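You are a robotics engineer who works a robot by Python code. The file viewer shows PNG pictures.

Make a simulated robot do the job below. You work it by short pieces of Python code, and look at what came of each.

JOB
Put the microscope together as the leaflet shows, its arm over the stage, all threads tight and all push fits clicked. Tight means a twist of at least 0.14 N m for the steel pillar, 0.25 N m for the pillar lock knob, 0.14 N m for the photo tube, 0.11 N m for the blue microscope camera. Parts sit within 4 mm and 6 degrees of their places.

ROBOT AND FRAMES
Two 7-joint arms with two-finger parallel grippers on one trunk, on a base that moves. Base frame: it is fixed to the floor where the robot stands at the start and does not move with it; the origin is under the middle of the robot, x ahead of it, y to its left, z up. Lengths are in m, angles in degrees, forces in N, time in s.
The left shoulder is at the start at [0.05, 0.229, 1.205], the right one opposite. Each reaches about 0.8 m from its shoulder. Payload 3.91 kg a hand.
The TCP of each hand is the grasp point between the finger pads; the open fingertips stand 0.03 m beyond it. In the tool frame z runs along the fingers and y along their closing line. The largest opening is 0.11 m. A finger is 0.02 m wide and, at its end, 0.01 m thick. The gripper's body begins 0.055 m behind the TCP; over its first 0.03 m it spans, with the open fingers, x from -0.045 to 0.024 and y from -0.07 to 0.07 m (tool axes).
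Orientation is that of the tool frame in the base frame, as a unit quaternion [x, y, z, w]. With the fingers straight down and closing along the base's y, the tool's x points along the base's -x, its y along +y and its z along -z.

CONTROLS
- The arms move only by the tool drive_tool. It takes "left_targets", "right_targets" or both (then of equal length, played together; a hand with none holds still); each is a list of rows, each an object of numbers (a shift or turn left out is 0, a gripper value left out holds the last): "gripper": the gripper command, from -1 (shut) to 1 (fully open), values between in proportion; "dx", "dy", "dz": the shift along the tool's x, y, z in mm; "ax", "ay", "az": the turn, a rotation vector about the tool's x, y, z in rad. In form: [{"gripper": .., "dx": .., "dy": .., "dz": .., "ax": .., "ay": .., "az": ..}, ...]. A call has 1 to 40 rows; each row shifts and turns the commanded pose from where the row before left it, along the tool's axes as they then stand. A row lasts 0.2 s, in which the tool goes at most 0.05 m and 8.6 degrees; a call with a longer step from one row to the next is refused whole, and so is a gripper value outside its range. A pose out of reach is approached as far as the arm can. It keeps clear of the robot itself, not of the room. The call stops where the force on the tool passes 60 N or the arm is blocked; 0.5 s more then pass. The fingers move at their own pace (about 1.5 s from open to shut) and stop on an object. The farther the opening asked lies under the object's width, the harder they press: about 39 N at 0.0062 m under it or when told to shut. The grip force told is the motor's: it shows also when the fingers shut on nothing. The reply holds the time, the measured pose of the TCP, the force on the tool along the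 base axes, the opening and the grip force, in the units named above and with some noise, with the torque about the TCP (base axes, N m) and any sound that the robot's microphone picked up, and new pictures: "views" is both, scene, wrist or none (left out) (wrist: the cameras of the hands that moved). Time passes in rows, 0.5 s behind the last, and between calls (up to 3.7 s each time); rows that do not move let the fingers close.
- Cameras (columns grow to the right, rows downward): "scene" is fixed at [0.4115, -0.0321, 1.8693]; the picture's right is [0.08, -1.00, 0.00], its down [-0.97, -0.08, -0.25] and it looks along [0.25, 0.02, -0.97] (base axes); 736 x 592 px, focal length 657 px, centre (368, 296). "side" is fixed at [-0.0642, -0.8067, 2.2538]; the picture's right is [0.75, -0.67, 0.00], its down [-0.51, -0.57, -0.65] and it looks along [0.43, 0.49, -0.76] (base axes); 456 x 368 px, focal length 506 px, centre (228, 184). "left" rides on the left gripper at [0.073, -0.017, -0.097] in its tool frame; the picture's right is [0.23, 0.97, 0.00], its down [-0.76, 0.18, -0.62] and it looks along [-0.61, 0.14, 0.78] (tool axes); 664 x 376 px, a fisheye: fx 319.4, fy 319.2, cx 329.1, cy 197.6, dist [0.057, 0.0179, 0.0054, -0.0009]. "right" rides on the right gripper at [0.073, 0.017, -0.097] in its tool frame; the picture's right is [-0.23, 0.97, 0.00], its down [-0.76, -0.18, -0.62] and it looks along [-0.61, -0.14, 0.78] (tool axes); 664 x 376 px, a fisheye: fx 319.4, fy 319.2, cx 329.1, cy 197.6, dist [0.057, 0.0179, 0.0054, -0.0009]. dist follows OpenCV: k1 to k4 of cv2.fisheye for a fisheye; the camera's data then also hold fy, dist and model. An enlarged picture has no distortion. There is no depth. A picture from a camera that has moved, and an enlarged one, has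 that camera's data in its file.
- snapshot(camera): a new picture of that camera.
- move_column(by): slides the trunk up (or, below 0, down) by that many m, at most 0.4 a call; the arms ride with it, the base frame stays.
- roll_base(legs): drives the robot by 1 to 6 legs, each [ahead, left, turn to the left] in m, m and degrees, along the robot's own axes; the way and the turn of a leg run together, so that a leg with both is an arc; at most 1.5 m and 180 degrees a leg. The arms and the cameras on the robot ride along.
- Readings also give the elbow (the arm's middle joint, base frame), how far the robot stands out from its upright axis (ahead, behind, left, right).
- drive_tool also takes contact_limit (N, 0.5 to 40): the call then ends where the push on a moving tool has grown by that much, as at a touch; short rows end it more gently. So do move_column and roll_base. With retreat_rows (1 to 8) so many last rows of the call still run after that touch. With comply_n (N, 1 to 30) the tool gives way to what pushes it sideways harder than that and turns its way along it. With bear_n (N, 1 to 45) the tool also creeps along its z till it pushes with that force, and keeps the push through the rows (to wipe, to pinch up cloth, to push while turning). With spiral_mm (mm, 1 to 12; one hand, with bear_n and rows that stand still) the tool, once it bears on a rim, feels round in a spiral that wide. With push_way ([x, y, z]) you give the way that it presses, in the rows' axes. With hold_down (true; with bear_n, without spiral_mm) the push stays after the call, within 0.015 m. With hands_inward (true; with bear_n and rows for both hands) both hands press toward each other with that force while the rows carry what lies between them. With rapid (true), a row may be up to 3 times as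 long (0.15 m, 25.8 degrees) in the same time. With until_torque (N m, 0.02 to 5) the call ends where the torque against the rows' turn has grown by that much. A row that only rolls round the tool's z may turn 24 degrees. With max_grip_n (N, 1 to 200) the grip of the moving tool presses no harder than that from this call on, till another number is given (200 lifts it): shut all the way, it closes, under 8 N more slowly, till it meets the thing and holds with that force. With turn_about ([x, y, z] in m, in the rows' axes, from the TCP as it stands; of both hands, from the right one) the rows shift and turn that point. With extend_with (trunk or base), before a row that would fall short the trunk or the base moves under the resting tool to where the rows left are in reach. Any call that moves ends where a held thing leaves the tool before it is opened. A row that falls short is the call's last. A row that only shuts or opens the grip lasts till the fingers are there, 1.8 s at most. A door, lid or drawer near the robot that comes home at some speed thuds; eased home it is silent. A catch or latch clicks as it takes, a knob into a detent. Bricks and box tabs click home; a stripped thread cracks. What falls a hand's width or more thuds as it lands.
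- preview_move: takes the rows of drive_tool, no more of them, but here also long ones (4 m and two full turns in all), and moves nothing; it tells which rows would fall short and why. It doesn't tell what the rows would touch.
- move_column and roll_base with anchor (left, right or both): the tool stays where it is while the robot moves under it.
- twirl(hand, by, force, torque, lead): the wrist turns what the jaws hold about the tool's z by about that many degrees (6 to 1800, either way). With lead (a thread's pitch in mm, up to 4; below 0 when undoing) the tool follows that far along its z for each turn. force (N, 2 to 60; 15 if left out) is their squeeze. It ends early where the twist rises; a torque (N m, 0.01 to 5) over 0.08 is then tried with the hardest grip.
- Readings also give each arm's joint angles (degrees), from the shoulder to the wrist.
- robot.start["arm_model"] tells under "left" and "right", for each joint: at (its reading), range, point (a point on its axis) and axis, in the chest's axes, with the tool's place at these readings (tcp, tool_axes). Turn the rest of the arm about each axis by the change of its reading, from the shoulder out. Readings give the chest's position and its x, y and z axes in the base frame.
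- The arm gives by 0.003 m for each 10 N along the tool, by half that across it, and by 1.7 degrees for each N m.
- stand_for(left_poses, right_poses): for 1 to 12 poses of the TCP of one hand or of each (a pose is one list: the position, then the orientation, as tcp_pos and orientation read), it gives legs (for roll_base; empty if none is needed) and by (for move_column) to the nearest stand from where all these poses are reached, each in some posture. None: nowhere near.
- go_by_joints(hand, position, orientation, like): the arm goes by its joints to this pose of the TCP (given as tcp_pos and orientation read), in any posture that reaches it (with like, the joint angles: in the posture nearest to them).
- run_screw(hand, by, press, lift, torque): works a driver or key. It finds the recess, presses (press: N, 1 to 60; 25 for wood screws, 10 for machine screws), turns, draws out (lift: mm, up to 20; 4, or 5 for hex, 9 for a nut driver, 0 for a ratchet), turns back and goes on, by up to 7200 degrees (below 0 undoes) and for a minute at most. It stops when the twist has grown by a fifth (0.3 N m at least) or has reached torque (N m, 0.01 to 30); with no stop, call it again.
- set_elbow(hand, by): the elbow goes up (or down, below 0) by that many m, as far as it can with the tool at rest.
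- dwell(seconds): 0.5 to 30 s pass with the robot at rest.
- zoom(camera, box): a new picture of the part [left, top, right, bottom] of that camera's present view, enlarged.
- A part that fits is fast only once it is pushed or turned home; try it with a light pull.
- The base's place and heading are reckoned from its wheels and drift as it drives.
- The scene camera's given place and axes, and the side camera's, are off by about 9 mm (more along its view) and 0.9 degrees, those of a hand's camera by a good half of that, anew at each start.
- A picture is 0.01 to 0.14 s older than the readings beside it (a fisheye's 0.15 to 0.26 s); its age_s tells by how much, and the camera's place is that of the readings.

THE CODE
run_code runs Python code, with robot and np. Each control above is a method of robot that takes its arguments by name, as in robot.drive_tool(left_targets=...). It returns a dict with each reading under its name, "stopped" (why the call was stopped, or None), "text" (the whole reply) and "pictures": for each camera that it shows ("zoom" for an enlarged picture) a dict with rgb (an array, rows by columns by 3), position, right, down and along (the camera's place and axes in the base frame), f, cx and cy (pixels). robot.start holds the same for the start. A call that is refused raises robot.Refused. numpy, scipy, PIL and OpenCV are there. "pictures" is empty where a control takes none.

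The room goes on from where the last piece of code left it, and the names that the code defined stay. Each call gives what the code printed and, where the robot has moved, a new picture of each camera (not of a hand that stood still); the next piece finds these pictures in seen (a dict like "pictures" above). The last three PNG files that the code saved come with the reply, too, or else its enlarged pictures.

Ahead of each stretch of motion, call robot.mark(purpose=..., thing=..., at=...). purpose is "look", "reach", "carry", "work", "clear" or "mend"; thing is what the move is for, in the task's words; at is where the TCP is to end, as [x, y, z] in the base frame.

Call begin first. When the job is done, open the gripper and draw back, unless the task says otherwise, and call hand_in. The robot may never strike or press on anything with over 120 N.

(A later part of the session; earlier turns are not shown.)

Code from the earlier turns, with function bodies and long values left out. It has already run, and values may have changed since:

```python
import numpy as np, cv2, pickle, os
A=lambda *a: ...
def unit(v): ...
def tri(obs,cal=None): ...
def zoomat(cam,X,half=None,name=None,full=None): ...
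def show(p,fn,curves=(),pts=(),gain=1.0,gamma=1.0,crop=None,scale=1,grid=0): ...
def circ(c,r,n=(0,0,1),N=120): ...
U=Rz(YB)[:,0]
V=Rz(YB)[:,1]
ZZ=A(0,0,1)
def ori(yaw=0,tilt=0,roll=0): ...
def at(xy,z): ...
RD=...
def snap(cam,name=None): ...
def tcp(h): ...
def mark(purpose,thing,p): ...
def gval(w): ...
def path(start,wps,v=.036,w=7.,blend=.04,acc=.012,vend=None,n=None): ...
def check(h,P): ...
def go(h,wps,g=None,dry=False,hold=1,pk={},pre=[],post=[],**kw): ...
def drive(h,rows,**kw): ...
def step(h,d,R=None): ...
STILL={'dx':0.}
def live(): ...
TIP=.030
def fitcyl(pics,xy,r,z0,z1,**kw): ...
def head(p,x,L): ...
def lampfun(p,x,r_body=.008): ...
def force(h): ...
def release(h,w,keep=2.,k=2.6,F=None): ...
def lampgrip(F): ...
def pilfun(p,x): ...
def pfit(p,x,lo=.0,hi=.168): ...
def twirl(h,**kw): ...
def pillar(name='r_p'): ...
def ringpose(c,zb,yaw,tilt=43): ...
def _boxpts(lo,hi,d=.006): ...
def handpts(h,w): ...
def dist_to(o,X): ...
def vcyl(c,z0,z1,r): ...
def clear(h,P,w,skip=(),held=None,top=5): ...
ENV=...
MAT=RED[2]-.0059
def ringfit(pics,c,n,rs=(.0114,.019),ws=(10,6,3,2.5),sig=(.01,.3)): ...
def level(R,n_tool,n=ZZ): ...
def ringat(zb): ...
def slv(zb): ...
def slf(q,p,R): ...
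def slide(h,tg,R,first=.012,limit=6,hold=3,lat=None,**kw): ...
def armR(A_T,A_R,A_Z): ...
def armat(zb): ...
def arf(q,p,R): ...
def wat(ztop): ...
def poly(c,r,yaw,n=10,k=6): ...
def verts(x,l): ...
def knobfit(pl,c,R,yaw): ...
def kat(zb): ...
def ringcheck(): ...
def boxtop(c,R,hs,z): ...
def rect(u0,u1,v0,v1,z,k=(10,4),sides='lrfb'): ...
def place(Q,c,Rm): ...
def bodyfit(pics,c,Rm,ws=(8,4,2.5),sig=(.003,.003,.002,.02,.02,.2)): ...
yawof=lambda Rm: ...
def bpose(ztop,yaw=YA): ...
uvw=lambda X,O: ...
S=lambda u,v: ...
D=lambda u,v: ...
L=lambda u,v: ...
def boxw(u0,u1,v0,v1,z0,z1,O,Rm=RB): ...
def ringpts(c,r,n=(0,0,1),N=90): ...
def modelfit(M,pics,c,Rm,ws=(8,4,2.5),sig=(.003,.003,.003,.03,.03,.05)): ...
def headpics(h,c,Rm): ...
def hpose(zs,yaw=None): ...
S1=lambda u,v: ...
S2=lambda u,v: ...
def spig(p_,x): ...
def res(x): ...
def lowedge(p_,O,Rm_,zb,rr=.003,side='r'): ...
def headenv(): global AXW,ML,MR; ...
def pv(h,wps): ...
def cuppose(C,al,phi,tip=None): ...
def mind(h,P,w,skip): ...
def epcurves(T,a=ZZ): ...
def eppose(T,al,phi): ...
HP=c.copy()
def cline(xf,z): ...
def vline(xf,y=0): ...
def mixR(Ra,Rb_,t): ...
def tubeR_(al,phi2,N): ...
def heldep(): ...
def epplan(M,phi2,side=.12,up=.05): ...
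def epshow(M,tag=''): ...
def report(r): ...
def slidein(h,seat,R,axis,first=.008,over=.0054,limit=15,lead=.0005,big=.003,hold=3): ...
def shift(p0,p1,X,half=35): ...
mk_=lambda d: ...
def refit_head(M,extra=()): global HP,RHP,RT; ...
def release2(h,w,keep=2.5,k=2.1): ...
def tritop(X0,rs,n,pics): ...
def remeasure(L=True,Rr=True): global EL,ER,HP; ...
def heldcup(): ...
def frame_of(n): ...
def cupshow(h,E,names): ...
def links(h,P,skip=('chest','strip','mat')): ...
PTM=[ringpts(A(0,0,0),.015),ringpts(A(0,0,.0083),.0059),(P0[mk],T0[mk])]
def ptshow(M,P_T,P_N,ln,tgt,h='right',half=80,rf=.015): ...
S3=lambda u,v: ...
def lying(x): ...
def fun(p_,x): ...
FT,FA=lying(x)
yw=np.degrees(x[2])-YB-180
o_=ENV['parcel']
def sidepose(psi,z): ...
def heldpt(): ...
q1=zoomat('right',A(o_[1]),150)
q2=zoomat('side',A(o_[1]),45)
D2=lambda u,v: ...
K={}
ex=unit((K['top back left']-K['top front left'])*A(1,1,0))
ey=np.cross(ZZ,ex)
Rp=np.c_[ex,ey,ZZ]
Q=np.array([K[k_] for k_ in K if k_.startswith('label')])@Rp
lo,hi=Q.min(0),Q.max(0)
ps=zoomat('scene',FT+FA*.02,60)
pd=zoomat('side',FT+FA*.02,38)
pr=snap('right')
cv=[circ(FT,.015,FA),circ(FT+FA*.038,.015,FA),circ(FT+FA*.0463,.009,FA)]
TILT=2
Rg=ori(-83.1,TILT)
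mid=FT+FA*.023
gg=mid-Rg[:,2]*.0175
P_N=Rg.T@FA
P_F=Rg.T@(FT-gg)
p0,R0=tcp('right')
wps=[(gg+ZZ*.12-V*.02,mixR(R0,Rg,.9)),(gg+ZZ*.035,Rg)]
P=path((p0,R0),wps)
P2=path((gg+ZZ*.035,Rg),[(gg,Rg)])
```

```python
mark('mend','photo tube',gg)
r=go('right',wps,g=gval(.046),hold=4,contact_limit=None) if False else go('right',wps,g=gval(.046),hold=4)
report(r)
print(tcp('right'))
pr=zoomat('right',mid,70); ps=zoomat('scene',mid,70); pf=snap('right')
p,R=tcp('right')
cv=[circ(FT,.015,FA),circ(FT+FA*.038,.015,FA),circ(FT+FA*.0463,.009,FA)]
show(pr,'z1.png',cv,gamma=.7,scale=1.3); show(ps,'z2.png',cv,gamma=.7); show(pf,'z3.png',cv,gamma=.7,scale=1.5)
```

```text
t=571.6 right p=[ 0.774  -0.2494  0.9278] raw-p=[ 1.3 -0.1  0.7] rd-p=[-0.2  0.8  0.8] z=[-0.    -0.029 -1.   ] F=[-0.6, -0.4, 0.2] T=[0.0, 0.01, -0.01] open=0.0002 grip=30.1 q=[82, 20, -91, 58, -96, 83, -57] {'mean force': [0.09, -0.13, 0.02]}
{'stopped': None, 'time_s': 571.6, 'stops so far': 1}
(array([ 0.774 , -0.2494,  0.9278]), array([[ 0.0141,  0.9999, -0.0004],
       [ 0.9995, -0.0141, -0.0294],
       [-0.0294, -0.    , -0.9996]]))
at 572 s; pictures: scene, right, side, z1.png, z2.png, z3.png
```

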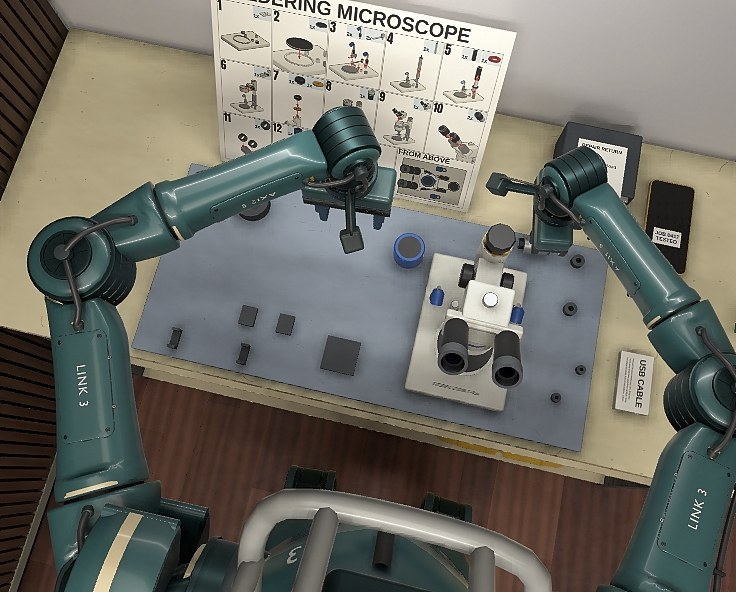

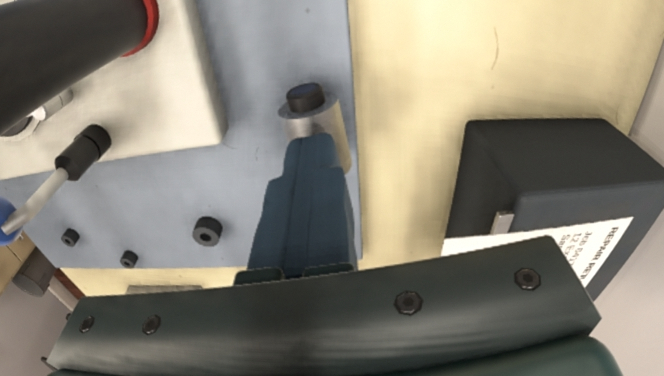

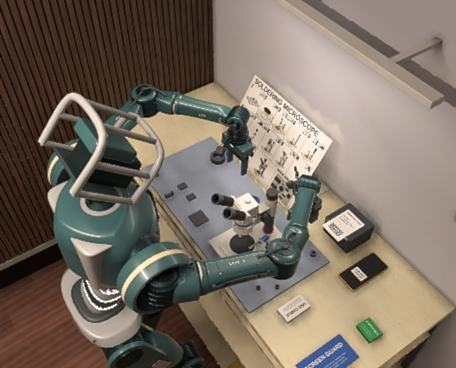

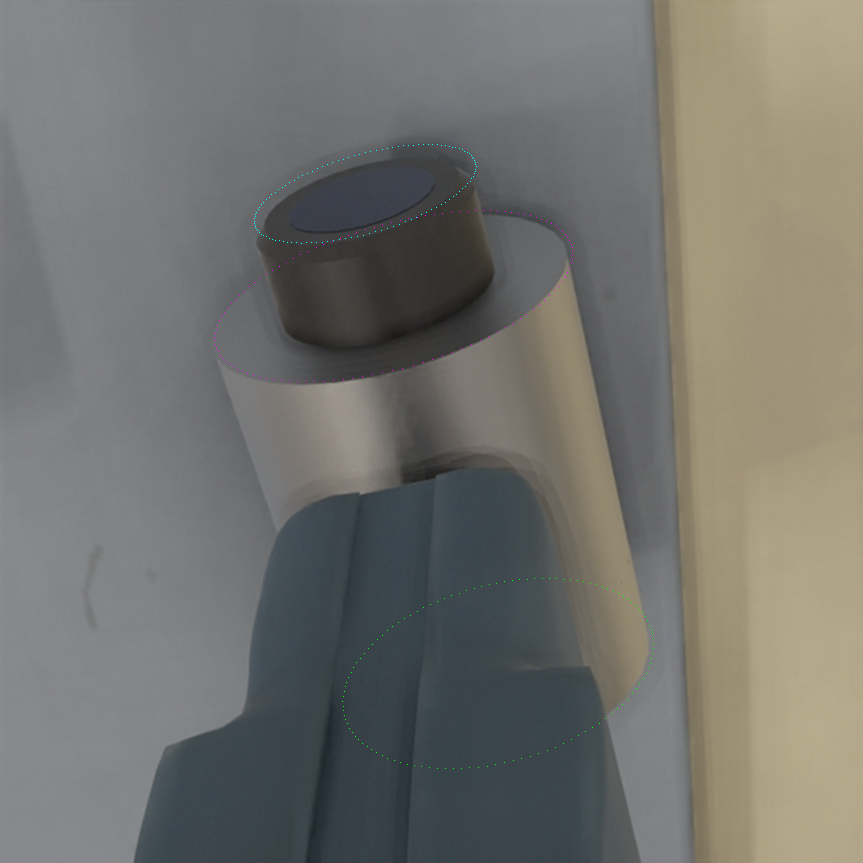

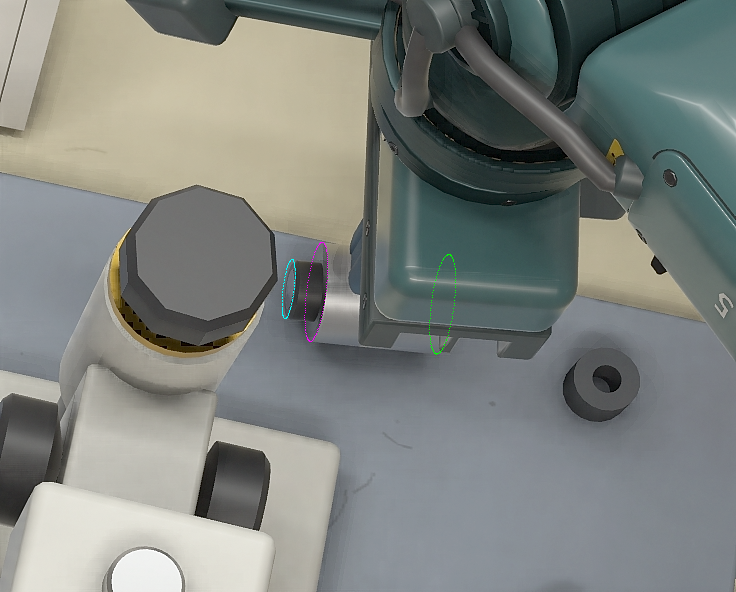

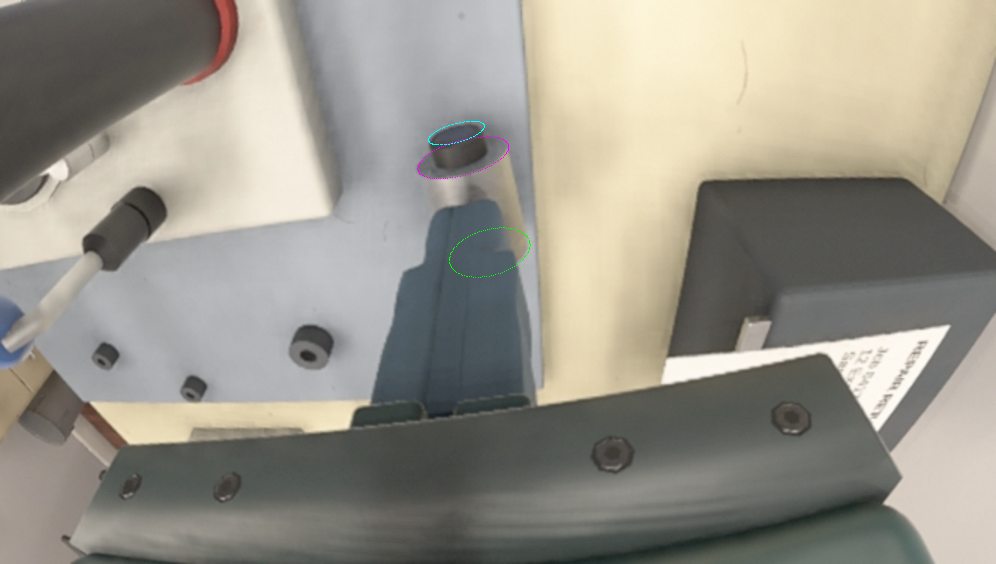

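```python
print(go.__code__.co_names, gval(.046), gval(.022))
mark('mend','photo tube',gg)
r=go('right',[(gg,Rg)],hold=2,pk=dict(v=.014,acc=.006),pre=[dict(gripper=gval(.046))],post=[dict(gripper=gval(.021)),STILL,STILL,STILL])
report(r)
p,R=tcp('right'); print(p-gg)
pr=zoomat('right',mid,90); pf=snap('right'); ps=zoomat('scene',mid,70)
cv=[circ(FT,.015,FA),circ(FT+FA*.038,.015,FA),circ(FT+FA*.0463,.009,FA)]
show(pr,'z1.png',cv,gamma=.7,scale=1.3); show(ps,'z2.png',cv,gamma=.7); show(pf,'z3.png',cv,gamma=.7,scale=1.5)
```

```text
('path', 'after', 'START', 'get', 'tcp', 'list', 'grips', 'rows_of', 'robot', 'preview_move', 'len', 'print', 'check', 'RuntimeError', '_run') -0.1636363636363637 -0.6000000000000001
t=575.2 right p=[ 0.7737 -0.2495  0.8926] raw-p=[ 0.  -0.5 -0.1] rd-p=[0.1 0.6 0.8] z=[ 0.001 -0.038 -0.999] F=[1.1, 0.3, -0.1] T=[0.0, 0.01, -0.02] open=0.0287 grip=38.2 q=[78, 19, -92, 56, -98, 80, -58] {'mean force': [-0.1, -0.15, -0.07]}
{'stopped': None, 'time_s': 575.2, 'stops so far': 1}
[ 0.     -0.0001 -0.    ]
at 575 s; pictures: scene, right, side, z1.png, z2.png, z3.png
```

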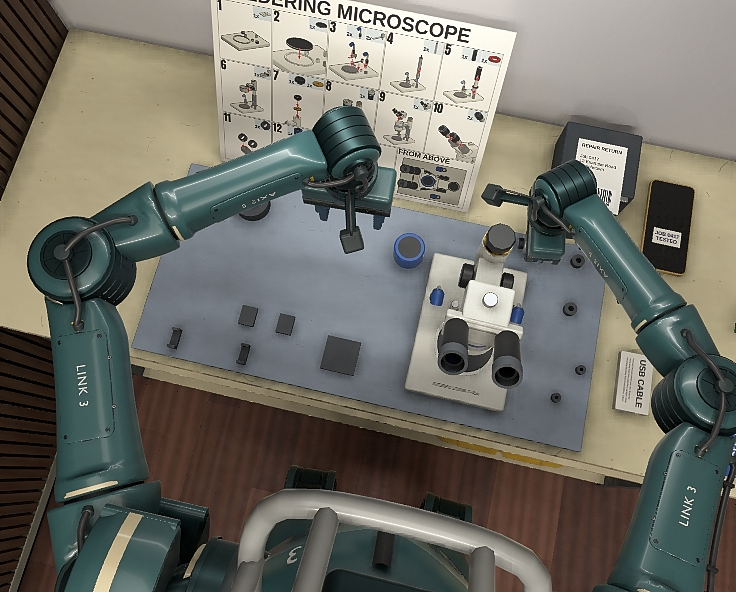

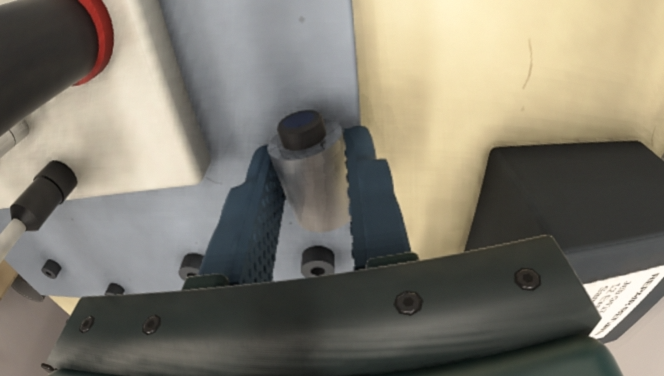

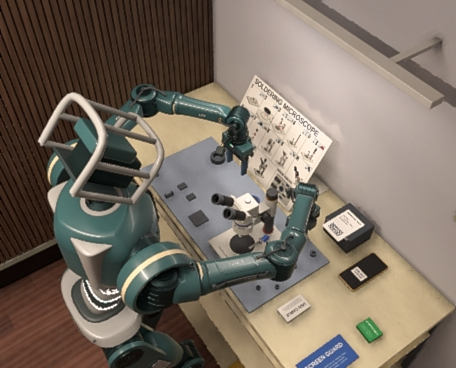

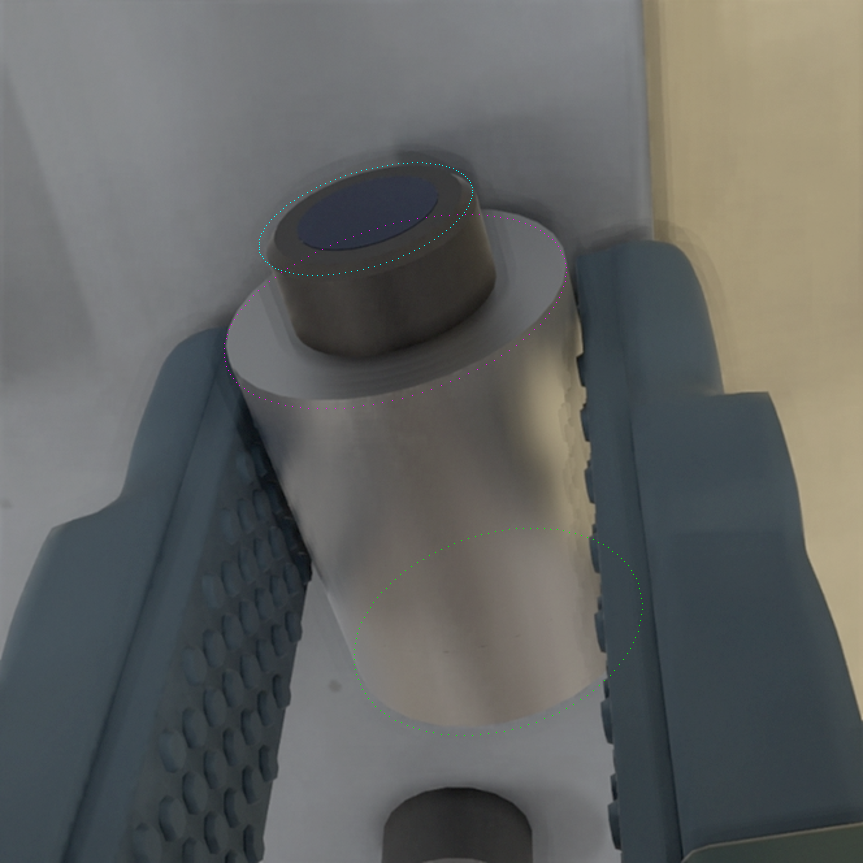

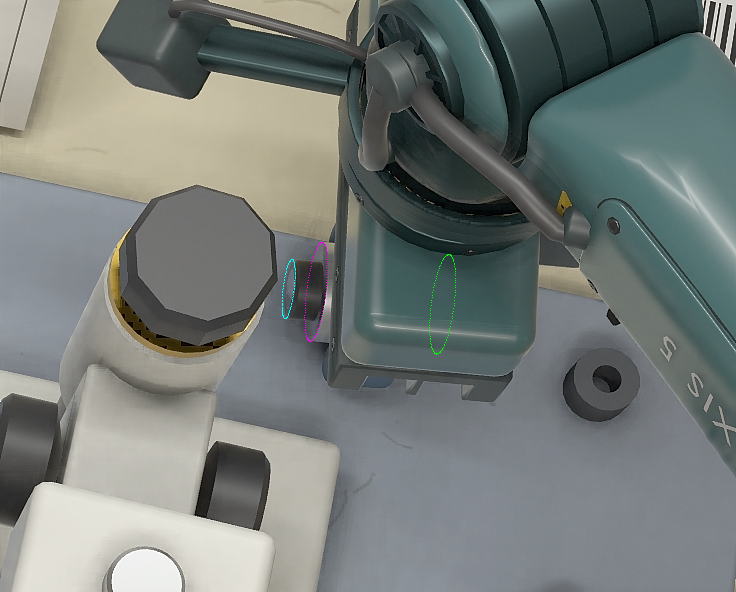

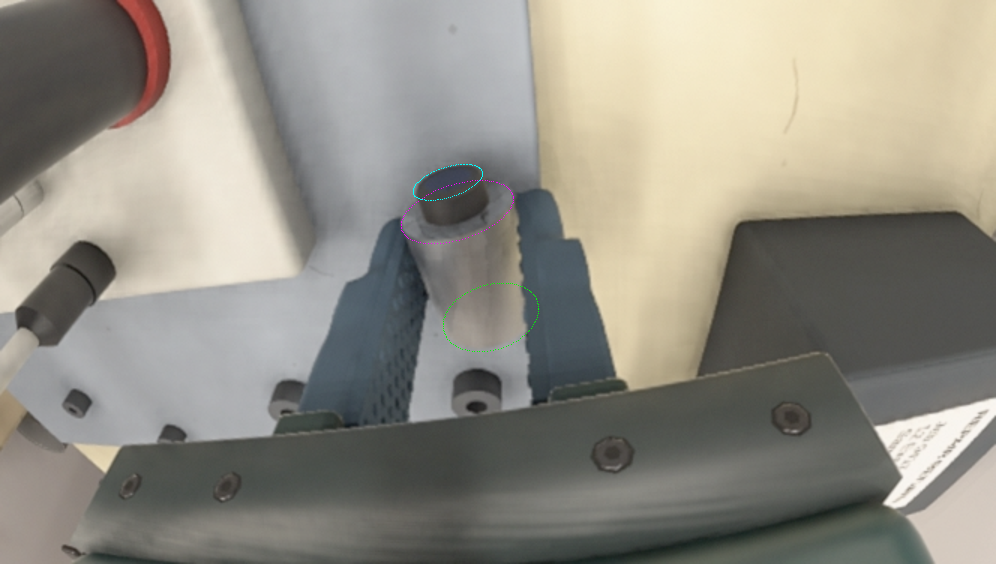

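```python
p,R=tcp('right')
P_N=R.T@FA; P_F=R.T@(FT-p)
ENV.pop('ptube',None)
mark('mend','photo tube',p+ZZ*.04)
r=go('right',[(p+ZZ*.04,R)],hold=3,pk=dict(v=.012,acc=.004))
report(r)
p,R=tcp('right')
F_=p+R@P_F; N_=R@P_N
pr=zoomat('right',F_+N_*.023,90); 
cv=[circ(F_,.015,N_),circ(F_+N_*.038,.015,N_),circ(F_+N_*.0463,.009,N_)]
show(pr,'z1.png',cv,gamma=.7,scale=1.3)
```

```text
t=577.3 right p=[ 0.7739 -0.2495  0.9327] raw-p=[0.8 0.  0.3] rd-p=[-0.8  0.2 -0.4] z=[ 0.001 -0.037 -0.999] F=[0.3, -0.4, -0.2] T=[0.0, 0.0, 0.03] open=0.0287 grip=39.1 q=[82, 20, -91, 59, -96, 84, -56] {'mean force': [-0.04, 0.22, -0.85]}
{'stopped': None, 'time_s': 577.3, 'stops so far': 1}
at 577 s; pictures: scene, right, side, z1.png
```

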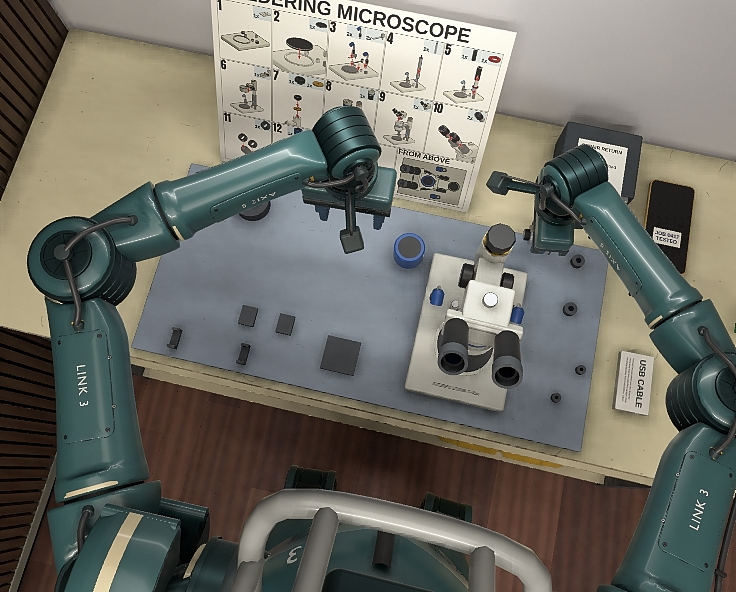

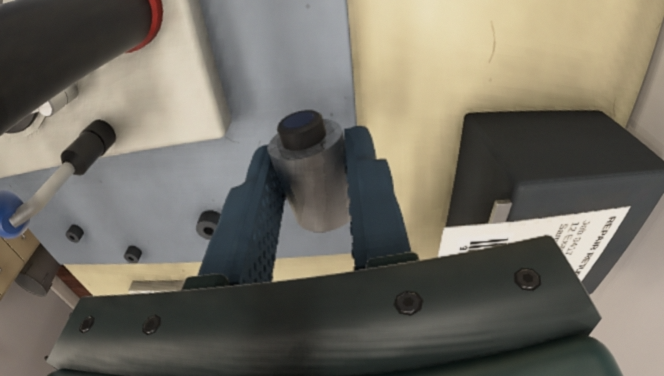

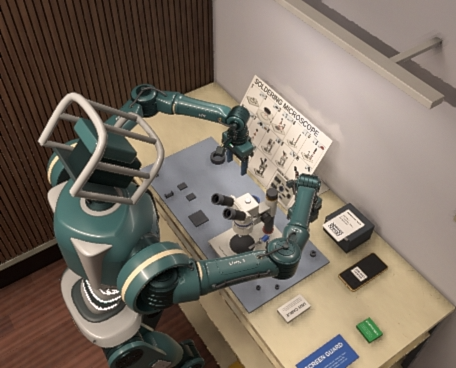

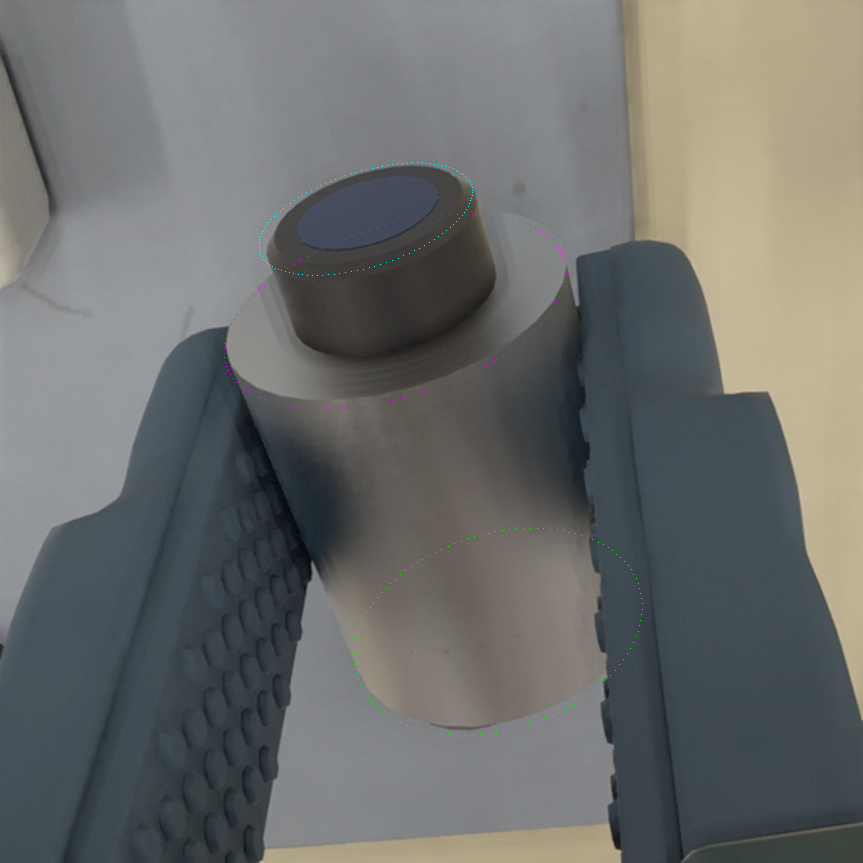

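```python
print(type(PTM), PTM if len(str(PTM))<600 else str(PTM)[:600])
p,R=tcp('right')
LN=.0463
T=p+R@(P_F+P_N*LN)
pl=zoomat('right',p+R@(P_F+P_N*.023),90)
c,Rm,m,k,cv=modelfit(PTM,[pl],T,level(np.eye(3),A(0,0,1),R@P_N),ws=(10,5,2.5),sig=(.002,.002,.002,.01,.01,.001)); a=Rm[:,2]
print(R.T@(c-p),R.T@a,m,k,'prior',P_F+P_N*LN,P_N)
show(pl,'z1.png',[cv,circ(c-a*LN,.015,a)],gamma=.7,scale=1.3)
```

```text
<class 'list'> [(array([[-0.015 ,  0.    ,  0.    ],
       [-0.015 , -0.001 ,  0.    ],
       [-0.0149, -0.0021,  0.    ],
       [-0.0147, -0.0031,  0.    ],
       [-0.0144, -0.0041,  0.    ],
       [-0.0141, -0.0051,  0.    ],
       [-0.0137, -0.0061,  0.    ],
       [-0.0132, -0.007 ,  0.    ],
       [-0.0127, -0.0079,  0.    ],
       [-0.0121, -0.0088,  0.    ],
       [-0.0115, -0.0096,  0.    ],
       [-0.0108, -0.0104,  0.    ],
       [-0.01  , -0.0111,  0.    ],
       [-0.0092, -0.0118,  0.    ],
       [-0.0084, -0.0124,  0.    ],
       [-0.0075, -0.013 ,  0.    ],
       [-0.0066, -0.01
[ 0.0231 -0.0002  0.0167] [ 0.9981 -0.0029 -0.0609] 0.3 31 prior [ 0.0235 -0.0001  0.0166] [ 0.9993 -0.003  -0.0381]
at 577 s; pictures: z1.png
```

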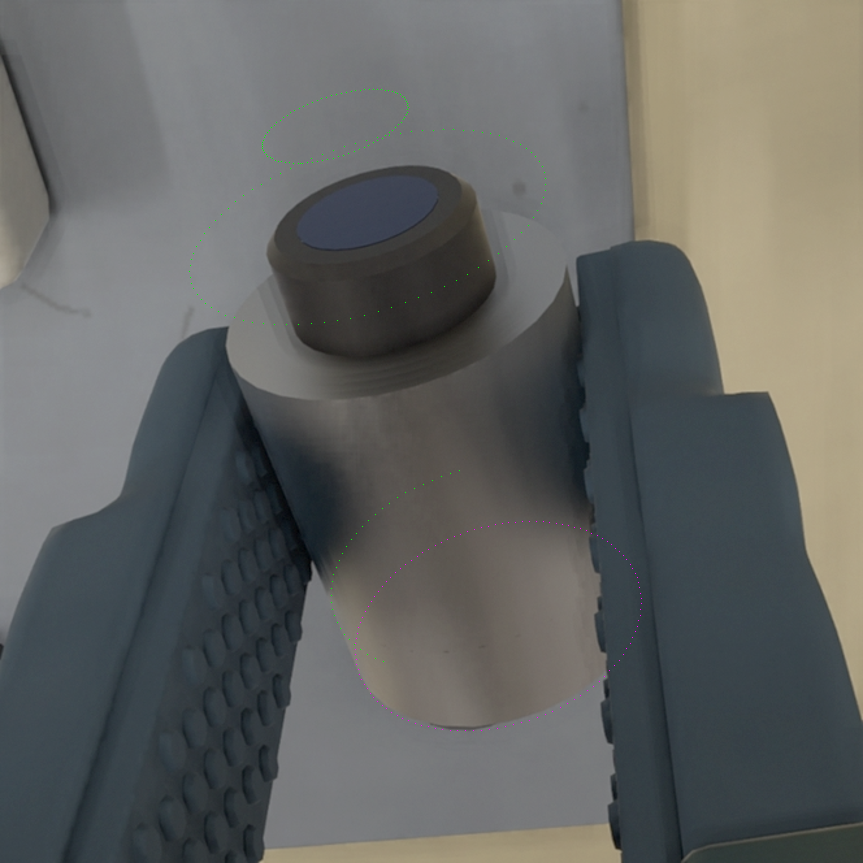

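```python
for e in PTM: print([ (x.shape, x.mean(0).round(4), np.linalg.norm(x[:,:2],axis=1).mean().round(4)) if hasattr(x,'shape') and x.ndim==2 else x for x in e])
T=p+R@(P_F+P_N*.038)
c,Rm,m,k,cv=modelfit(PTM,[pl],T,level(np.eye(3),A(0,0,1),R@P_N),ws=(10,5,2.5),sig=(.002,.002,.002,.01,.01,.001)); a=Rm[:,2]
print(R.T@(c-p),R.T@a,m,k,'prior',P_F+P_N*.038,P_N)
show(pl,'z1.png',[cv,circ(c-a*.038,.015,a)],gamma=.7,scale=1.3)
```

```text
[((90, 3), array([-0., -0.,  0.]), np.float64(0.015)), ((90, 3), array([ 0., -0.,  0.]), np.float64(0.015))]
[((90, 3), array([0.    , 0.    , 0.0083]), np.float64(0.0059)), ((90, 3), array([0.    , 0.    , 0.0083]), np.float64(0.0059))]
[((35, 3), array([-0.0111,  0.0032, -0.038 ]), np.float64(0.015)), ((35, 3), array([-0.0113,  0.0024, -0.038 ]), np.float64(0.015))]
(M, pics, c, Rm, ws=(8, 4, 2.5), sig=(0.003, 0.003, 0.003, 0.03, 0.03, 0.05))
[ 0.015  -0.0002  0.0184] [ 0.9992  0.0016 -0.041 ] 0.34 180 prior [ 0.0152 -0.0001  0.0169] [ 0.9993 -0.003  -0.0381]
at 577 s; pictures: z1.png
```

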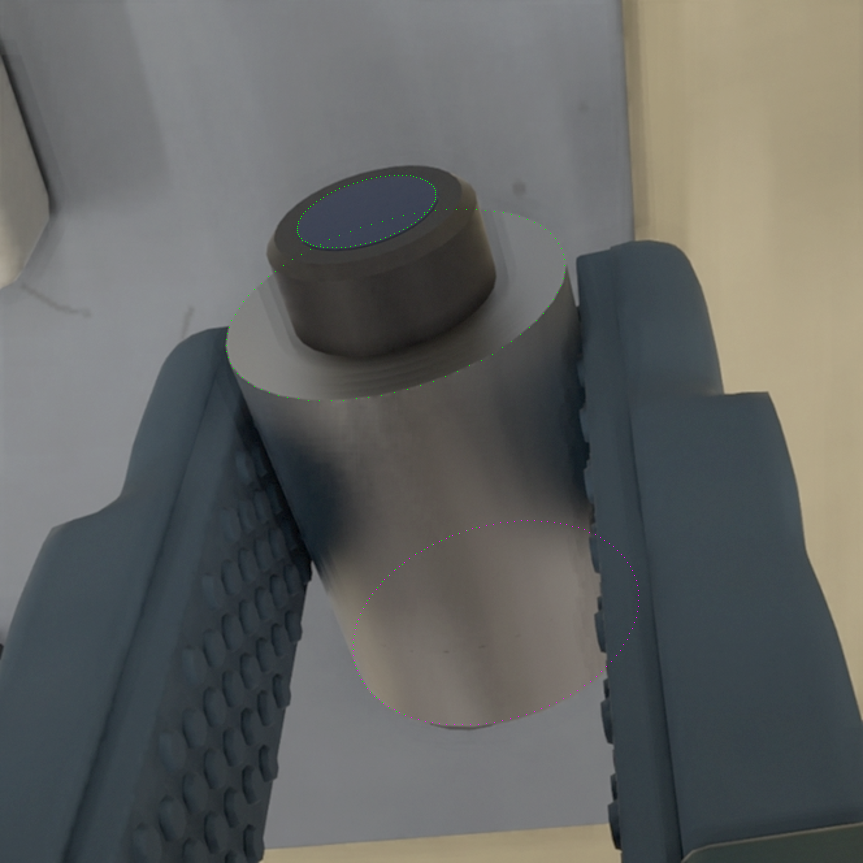

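```python
P_T=R.T@(c-p); P_N=unit(R.T@a); P_F=P_T-P_N*.038
p0,R0=tcp('right')
for psi in (85,95,105,115):
    g,Rs=sidepose(psi,HP[2]+.006)
    wps=[(p0+ZZ*.11-V*.03,mixR(R0,Rs,.2)),(g-V*.09+U*.03+ZZ*.015,mixR(R0,Rs,.85)),(g+ZZ*.012,Rs),(g,Rs)]
    P=path((p0,R0),wps,v=.03,w=7)
    print(psi,len(P),g.round(4),Rs[:,2].round(2)); print(' ',clear('right',P,.029,held=heldpt())); print(' ',links('right',P)); print(' ',check('right',P))
    Pz=[(g-ZZ*.012,Rs)]; print('  down',clear('right',Pz,.042))
show(pl,'z1.png',[cv],gamma=.7,scale=.3)
```

```text
85 20 [ 0.6134 -0.1699  1.1275] [ 0.22  0.97 -0.04]
  clear: hstud 8 (held@19), head 14 (held@19), tubeR 17 (finger@19), headP 18 (held@19), epR 20 (finger@19)
  forearm: knobP 47, washer 59, armT 61 elbow [ 0.33 -0.54  1.12]
  model: margin 29 err 0.0 elbow z>=1.11 q=[ 53.  61. -58. 115. -28.  37. -78.]
  down clear: tubeR 4 (finger@0), headP 12 (finger@0), epR 13 (finger@0), hstud 14 (finger@0), head 14 (finger@0)
95 20 [ 0.6167 -0.1704  1.1275] [ 0.05  1.   -0.04]
  clear: hstud 8 (held@19), head 14 (held@19), headP 18 (held@19), tubeR 20 (finger@19), epR 25 (finger@19)
  forearm: knobP 47, washer 59, armT 61 elbow [ 0.36 -0.53  1.12]
  model: margin 33 err 0.0 elbow z>=1.11 q=[ 57.  57. -61. 107. -24.  50. -81.]
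  down clear: tubeR 7 (finger@0), headP 12 (finger@0), hstud 14 (finger@0), head 14 (finger@0), tubeL 18 (finger@0)
105 20 [ 0.62   -0.1702  1.1275] [-0.12  0.99 -0.04]
  clear: hstud 8 (held@19), head 14 (held@19), headP 18 (held@19), tubeR 23 (finger@19), armK 27 (body@0)
  forearm: knobP 47, washer 59, armT 61 elbow [ 0.39 -0.52  1.13]
  model: margin 31 err 0.0 elbow z>=1.12 q=[ 63.  52. -66.  98. -21.  63. -84.]
  down clear: tubeR 10 (finger@0), headP 11 (finger@0), hstud 14 (finger@0), head 14 (finger@0), epR 21 (finger@0)
115 20 [ 0.6232 -0.1695  1.1275] [-0.29  0.96 -0.04]
  clear: hstud 8 (held@19), head 14 (held@19), headP 18 (held@19), tubeR 25 (finger@19), armK 27 (body@0)
  forearm: knobP 47, washer 59, armT 61 elbow [ 0.42 -0.5   1.14]
  model: margin 29 err 0.0 elbow z>=1.13 q=[ 69.  47. -72.  89. -17.  75. -87.]
  down clear: headP 11 (finger@0), tubeR 12 (finger@0), hstud 14 (finger@0), head 14 (finger@0), epR 25 (finger@0)
at 577 s; pictures: z1.png
```

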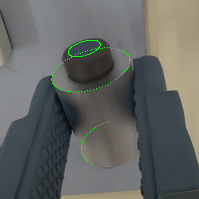

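```python
PSI=110
g,Rs=sidepose(PSI,HP[2]+.006)
wps=[(p0+ZZ*.11-V*.03,mixR(R0,Rs,.2)),(g-V*.09+U*.03+ZZ*.015,mixR(R0,Rs,.85)),(g+ZZ*.012,Rs),(g,Rs)]
pk=dict(v=.028,w=6,acc=.007)
P=path((p0,R0),wps,**pk); print(len(P),clear('right',P,.029,held=heldpt()),links('right',P),check('right',P))
mark('mend','photo tube',g)
r=go('right',wps,hold=4,pk=pk)
report(r)
p,R=tcp('right'); F_=p+R@P_F; N_=R@P_N
print('foot',uvw(F_,HP),N_)
pr=zoomat('right',F_+N_*.012,90); ps=zoomat('scene',HP+ZZ*.02,45); pd=zoomat('side',HP+ZZ*.02,38)
cv=[circ(F_,.015,N_),circ(F_+N_*.038,.015,N_),circ(F_+N_*.0463,.0059,N_),circ(HP,.008),circ(HP-ZZ*.008,.009)]
show(pr,'z1.png',cv,gamma=.7,scale=1.3); show(ps,'z2.png',cv,gamma=.7); show(pd,'z3.png',cv,gamma=.7,scale=1.8)
```

```text
23 clear: hstud 8 (held@22), head 14 (held@22), headP 18 (held@22), tubeR 24 (finger@22), armK 27 (body@0) forearm: knobP 47, washer 59, armT 61 elbow [ 0.4  -0.51  1.13] model: margin 30 err 0.0 elbow z>=1.12 q=[ 65.  49. -68.  94. -20.  69. -85.]
t=582.6 right p=[ 0.6219 -0.1697  1.1278] raw-p=[1.3 0.8 1.2] rd-p=[-0.1  0.7  0.4] z=[-0.207  0.977 -0.045] F=[0.6, -0.5, -0.7] T=[-0.03, 0.01, 0.0] open=0.0287 grip=38.4 q=[58, 46, -56, 94, -28, 71, -78] {'mean force': [-0.18, 0.09, -0.88]}
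{'stopped': None, 'time_s': 582.6, 'stops so far': 1}
foot [0.3 0.1 6.2] [-0.0012  0.0043  1.    ]
at 583 s; pictures: scene, right, side, z1.png, z2.png, z3.png
```

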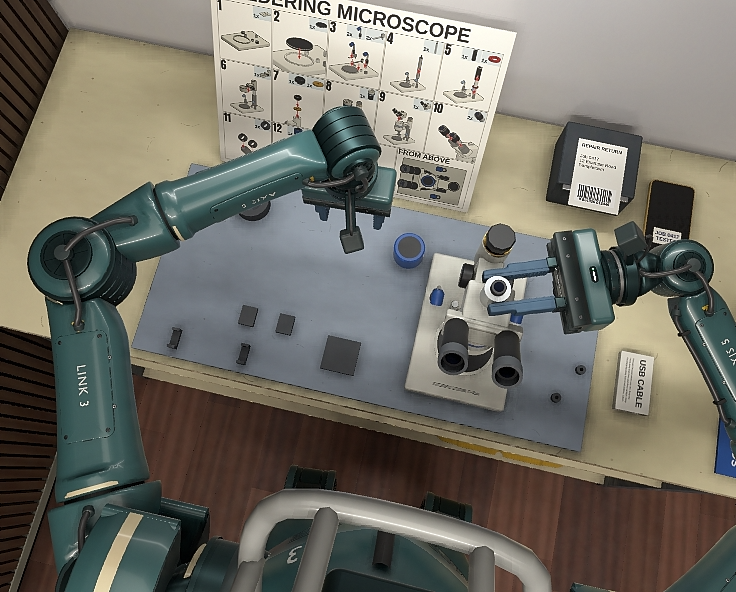

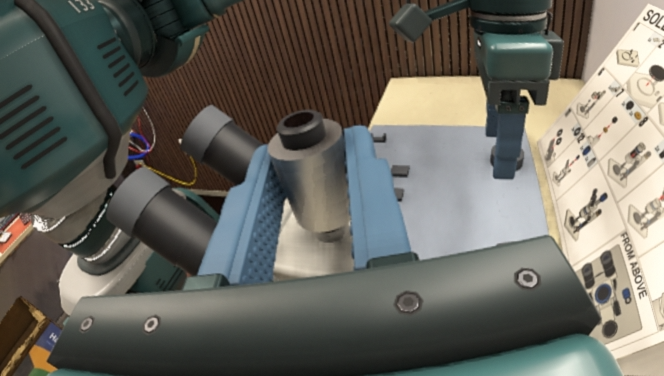

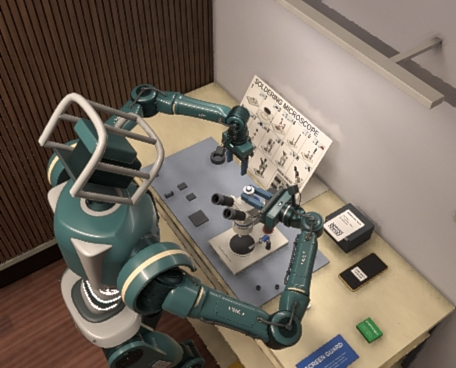

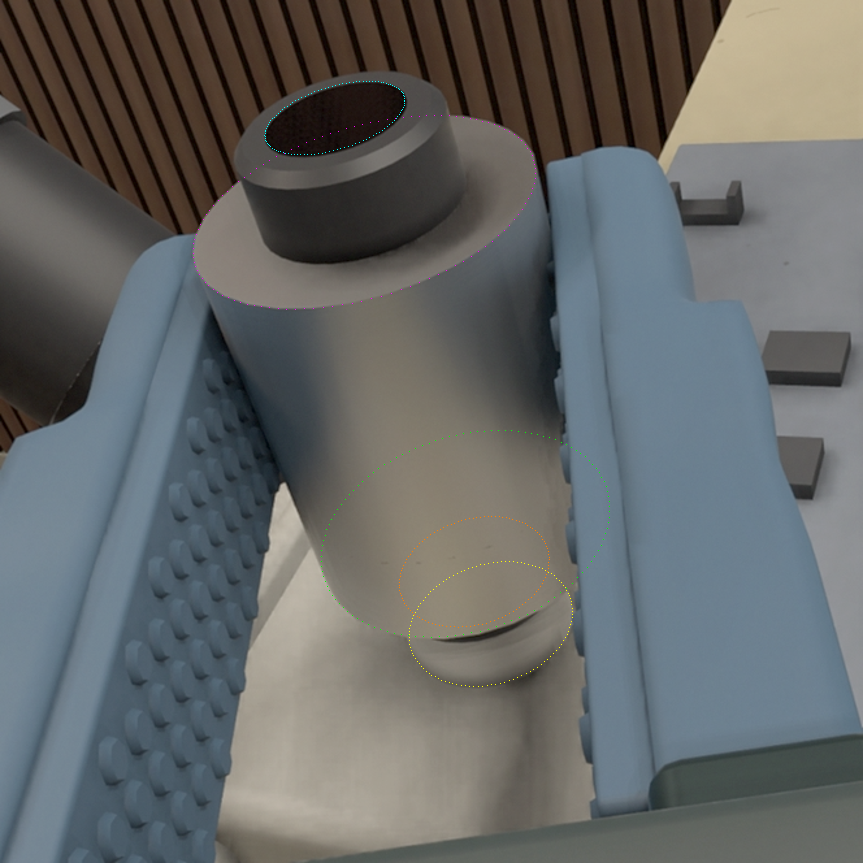

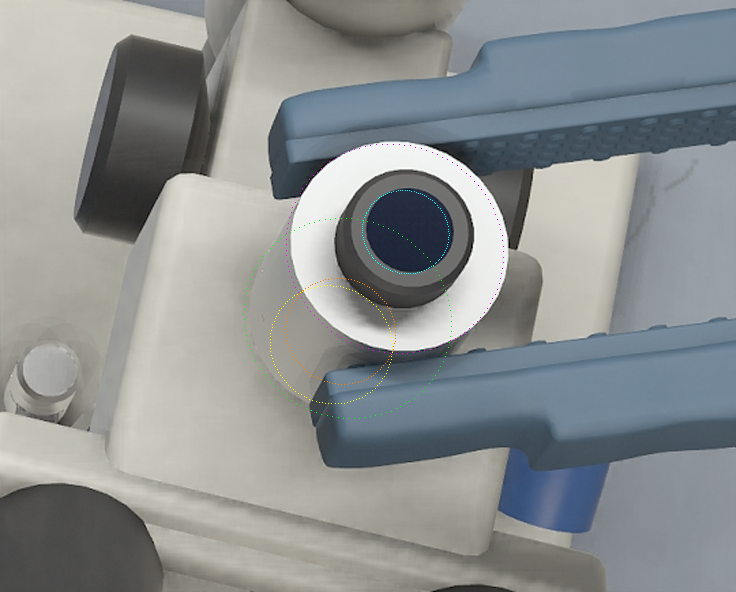

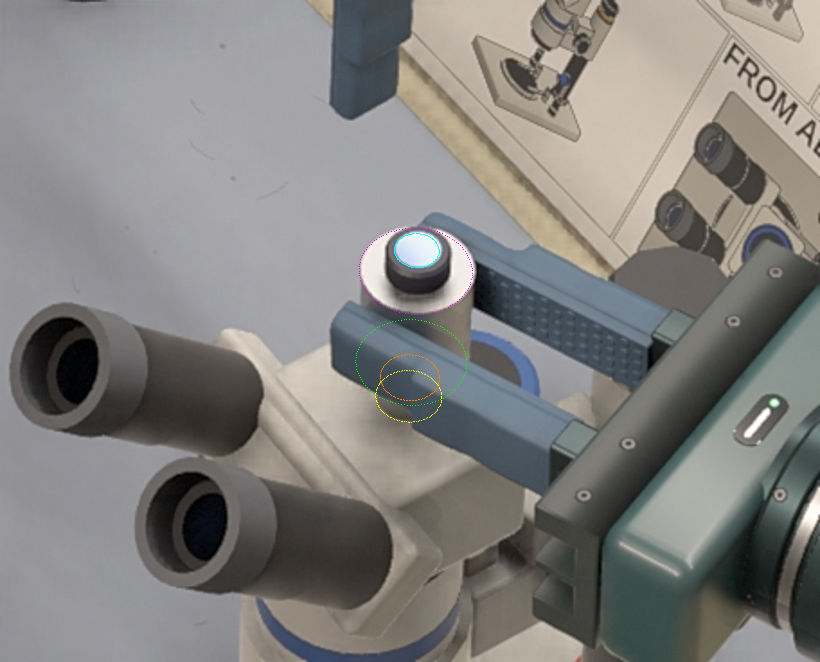

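```python
X,e,q=tritop(F_+N_*.038,[.015],ZZ,(ps,pd)); print('shoulder',uvw(X,HP),e,q)
X2,e,q=tritop(F_+N_*.0463,[.0059],ZZ,(ps,pd)); print('glass',uvw(X2,HP),e,q)
c,Rm,m,k,cv=modelfit(PTM[:2],[ps,pd,pr],F_+N_*.038,level(np.eye(3),A(0,0,1),N_),ws=(8,4,2.5),sig=(.002,.002,.002,.005,.005,.001)); print(uvw(c,HP),Rm[:,2],m,k)
print('pred',uvw(F_+N_*.038,HP))
cv=[circ(X,.015,N_),circ(X2,.0059,N_)]
show(ps,'z2.png',cv,gamma=.7)
```

```text
shoulder [ 0.6 -0.1 45. ] [0.04 0.04] [np.float64(1.0), np.float64(0.86)]
glass [ 0.5  0.  53.3] [0.02 0.02] [np.float64(1.0), np.float64(1.0)]
[ 0.7 -0.2 44.5] [-0.0108  0.0154  0.9998] 0.4 536
pred [ 0.3  0.3 44.2]
at 583 s; pictures: z2.png
```

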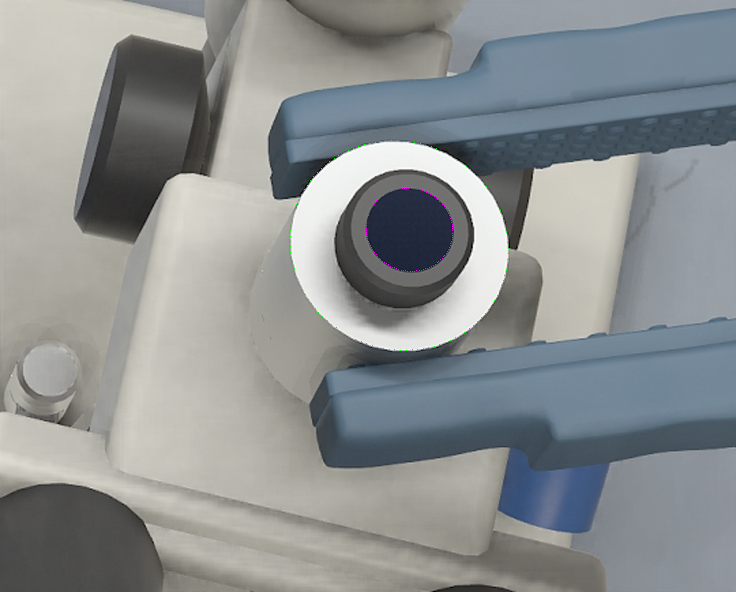

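```python
p,R=tcp('right')
P_T=R.T@(X-p); P_F=P_T-P_N*.038
Rl=level(R,P_N); tg=at(HP,HP[2]-.008)-Rl@P_F
print(tg-p)
mark('mend','photo tube',tg)
dn=Rl.T@(-ZZ); mk=lambda d:dict(dx=dn[0]*d,dy=dn[1]*d,dz=dn[2]*d)
p1=at(tg,p[2]-.002); D=(p1[2]-tg[2])*1000; n=int(np.ceil(D/1.5))
r=drive('right',[step('right',p1-p,Rl)]+[mk(D/n)]*n+[STILL]*3,contact_limit=4)
report(r)
p,R=tcp('right'); F_=p+R@P_F; N_=R@P_N
print('foot',uvw(F_,HP),N_)
pr=zoomat('right',F_+N_*.012,90); ps=zoomat('scene',HP+ZZ*.02,45); pd=zoomat('side',HP+ZZ*.02,38)
X,e,q=tritop(F_+N_*.038,[.015],ZZ,(ps,pd)); print('shoulder',uvw(X,HP),e,q)
X2,e,q=tritop(F_+N_*.0463,[.0059],ZZ,(ps,pd)); print('glass',uvw(X2,HP),e,q)
cv=[circ(F_,.015,N_),circ(F_+N_*.038,.015,N_),circ(F_+N_*.0463,.0059,N_),circ(HP-ZZ*.008,.009)]
show(pr,'z1.png',cv,gamma=.7,scale=1.3); show(ps,'z2.png',cv,gamma=.7); show(pd,'z3.png',cv,gamma=.7,scale=1.8)
```

```text
[-0.0006  0.0002 -0.0151]
   STOP: stopped in row 11 (right hand): the force on the tool changed by as much as was asked; the commanded pose now lies on the row's line, as far along as the tool got {}
t=585.3 right p=[ 0.6208 -0.1691  1.1148] raw-p=[ 0. -0.  0.] rd-p=[0.1 0.2 1.3] z=[-0.207  0.978 -0.037] F=[-0.4, 0.6, 0.0] T=[-0.08, 0.04, 0.01] open=0.0287 grip=39.1 q=[56, 46, -56, 93, -28, 71, -80] 
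{'stopped': "stopped in row 11 (right hand): the force on the tool changed by as much as was asked; the commanded pose now lies on the row's line, as far along as the tool got", 'time_s': 585.3, 'stops so far': 1}
foot [-0.6  0.4 -5.9] [-0.0004 -0.0037  1.    ]
shoulder [-0.4 -0.3 32.8] [0.03 0.03] [np.float64(1.0), np.float64(0.86)]
glass [-0.5 -0.3 41. ] [0.02 0.02] [np.float64(1.0), np.float64(1.0)]
at 585 s; pictures: scene, right, side, z1.png, z2.png, z3.png
```

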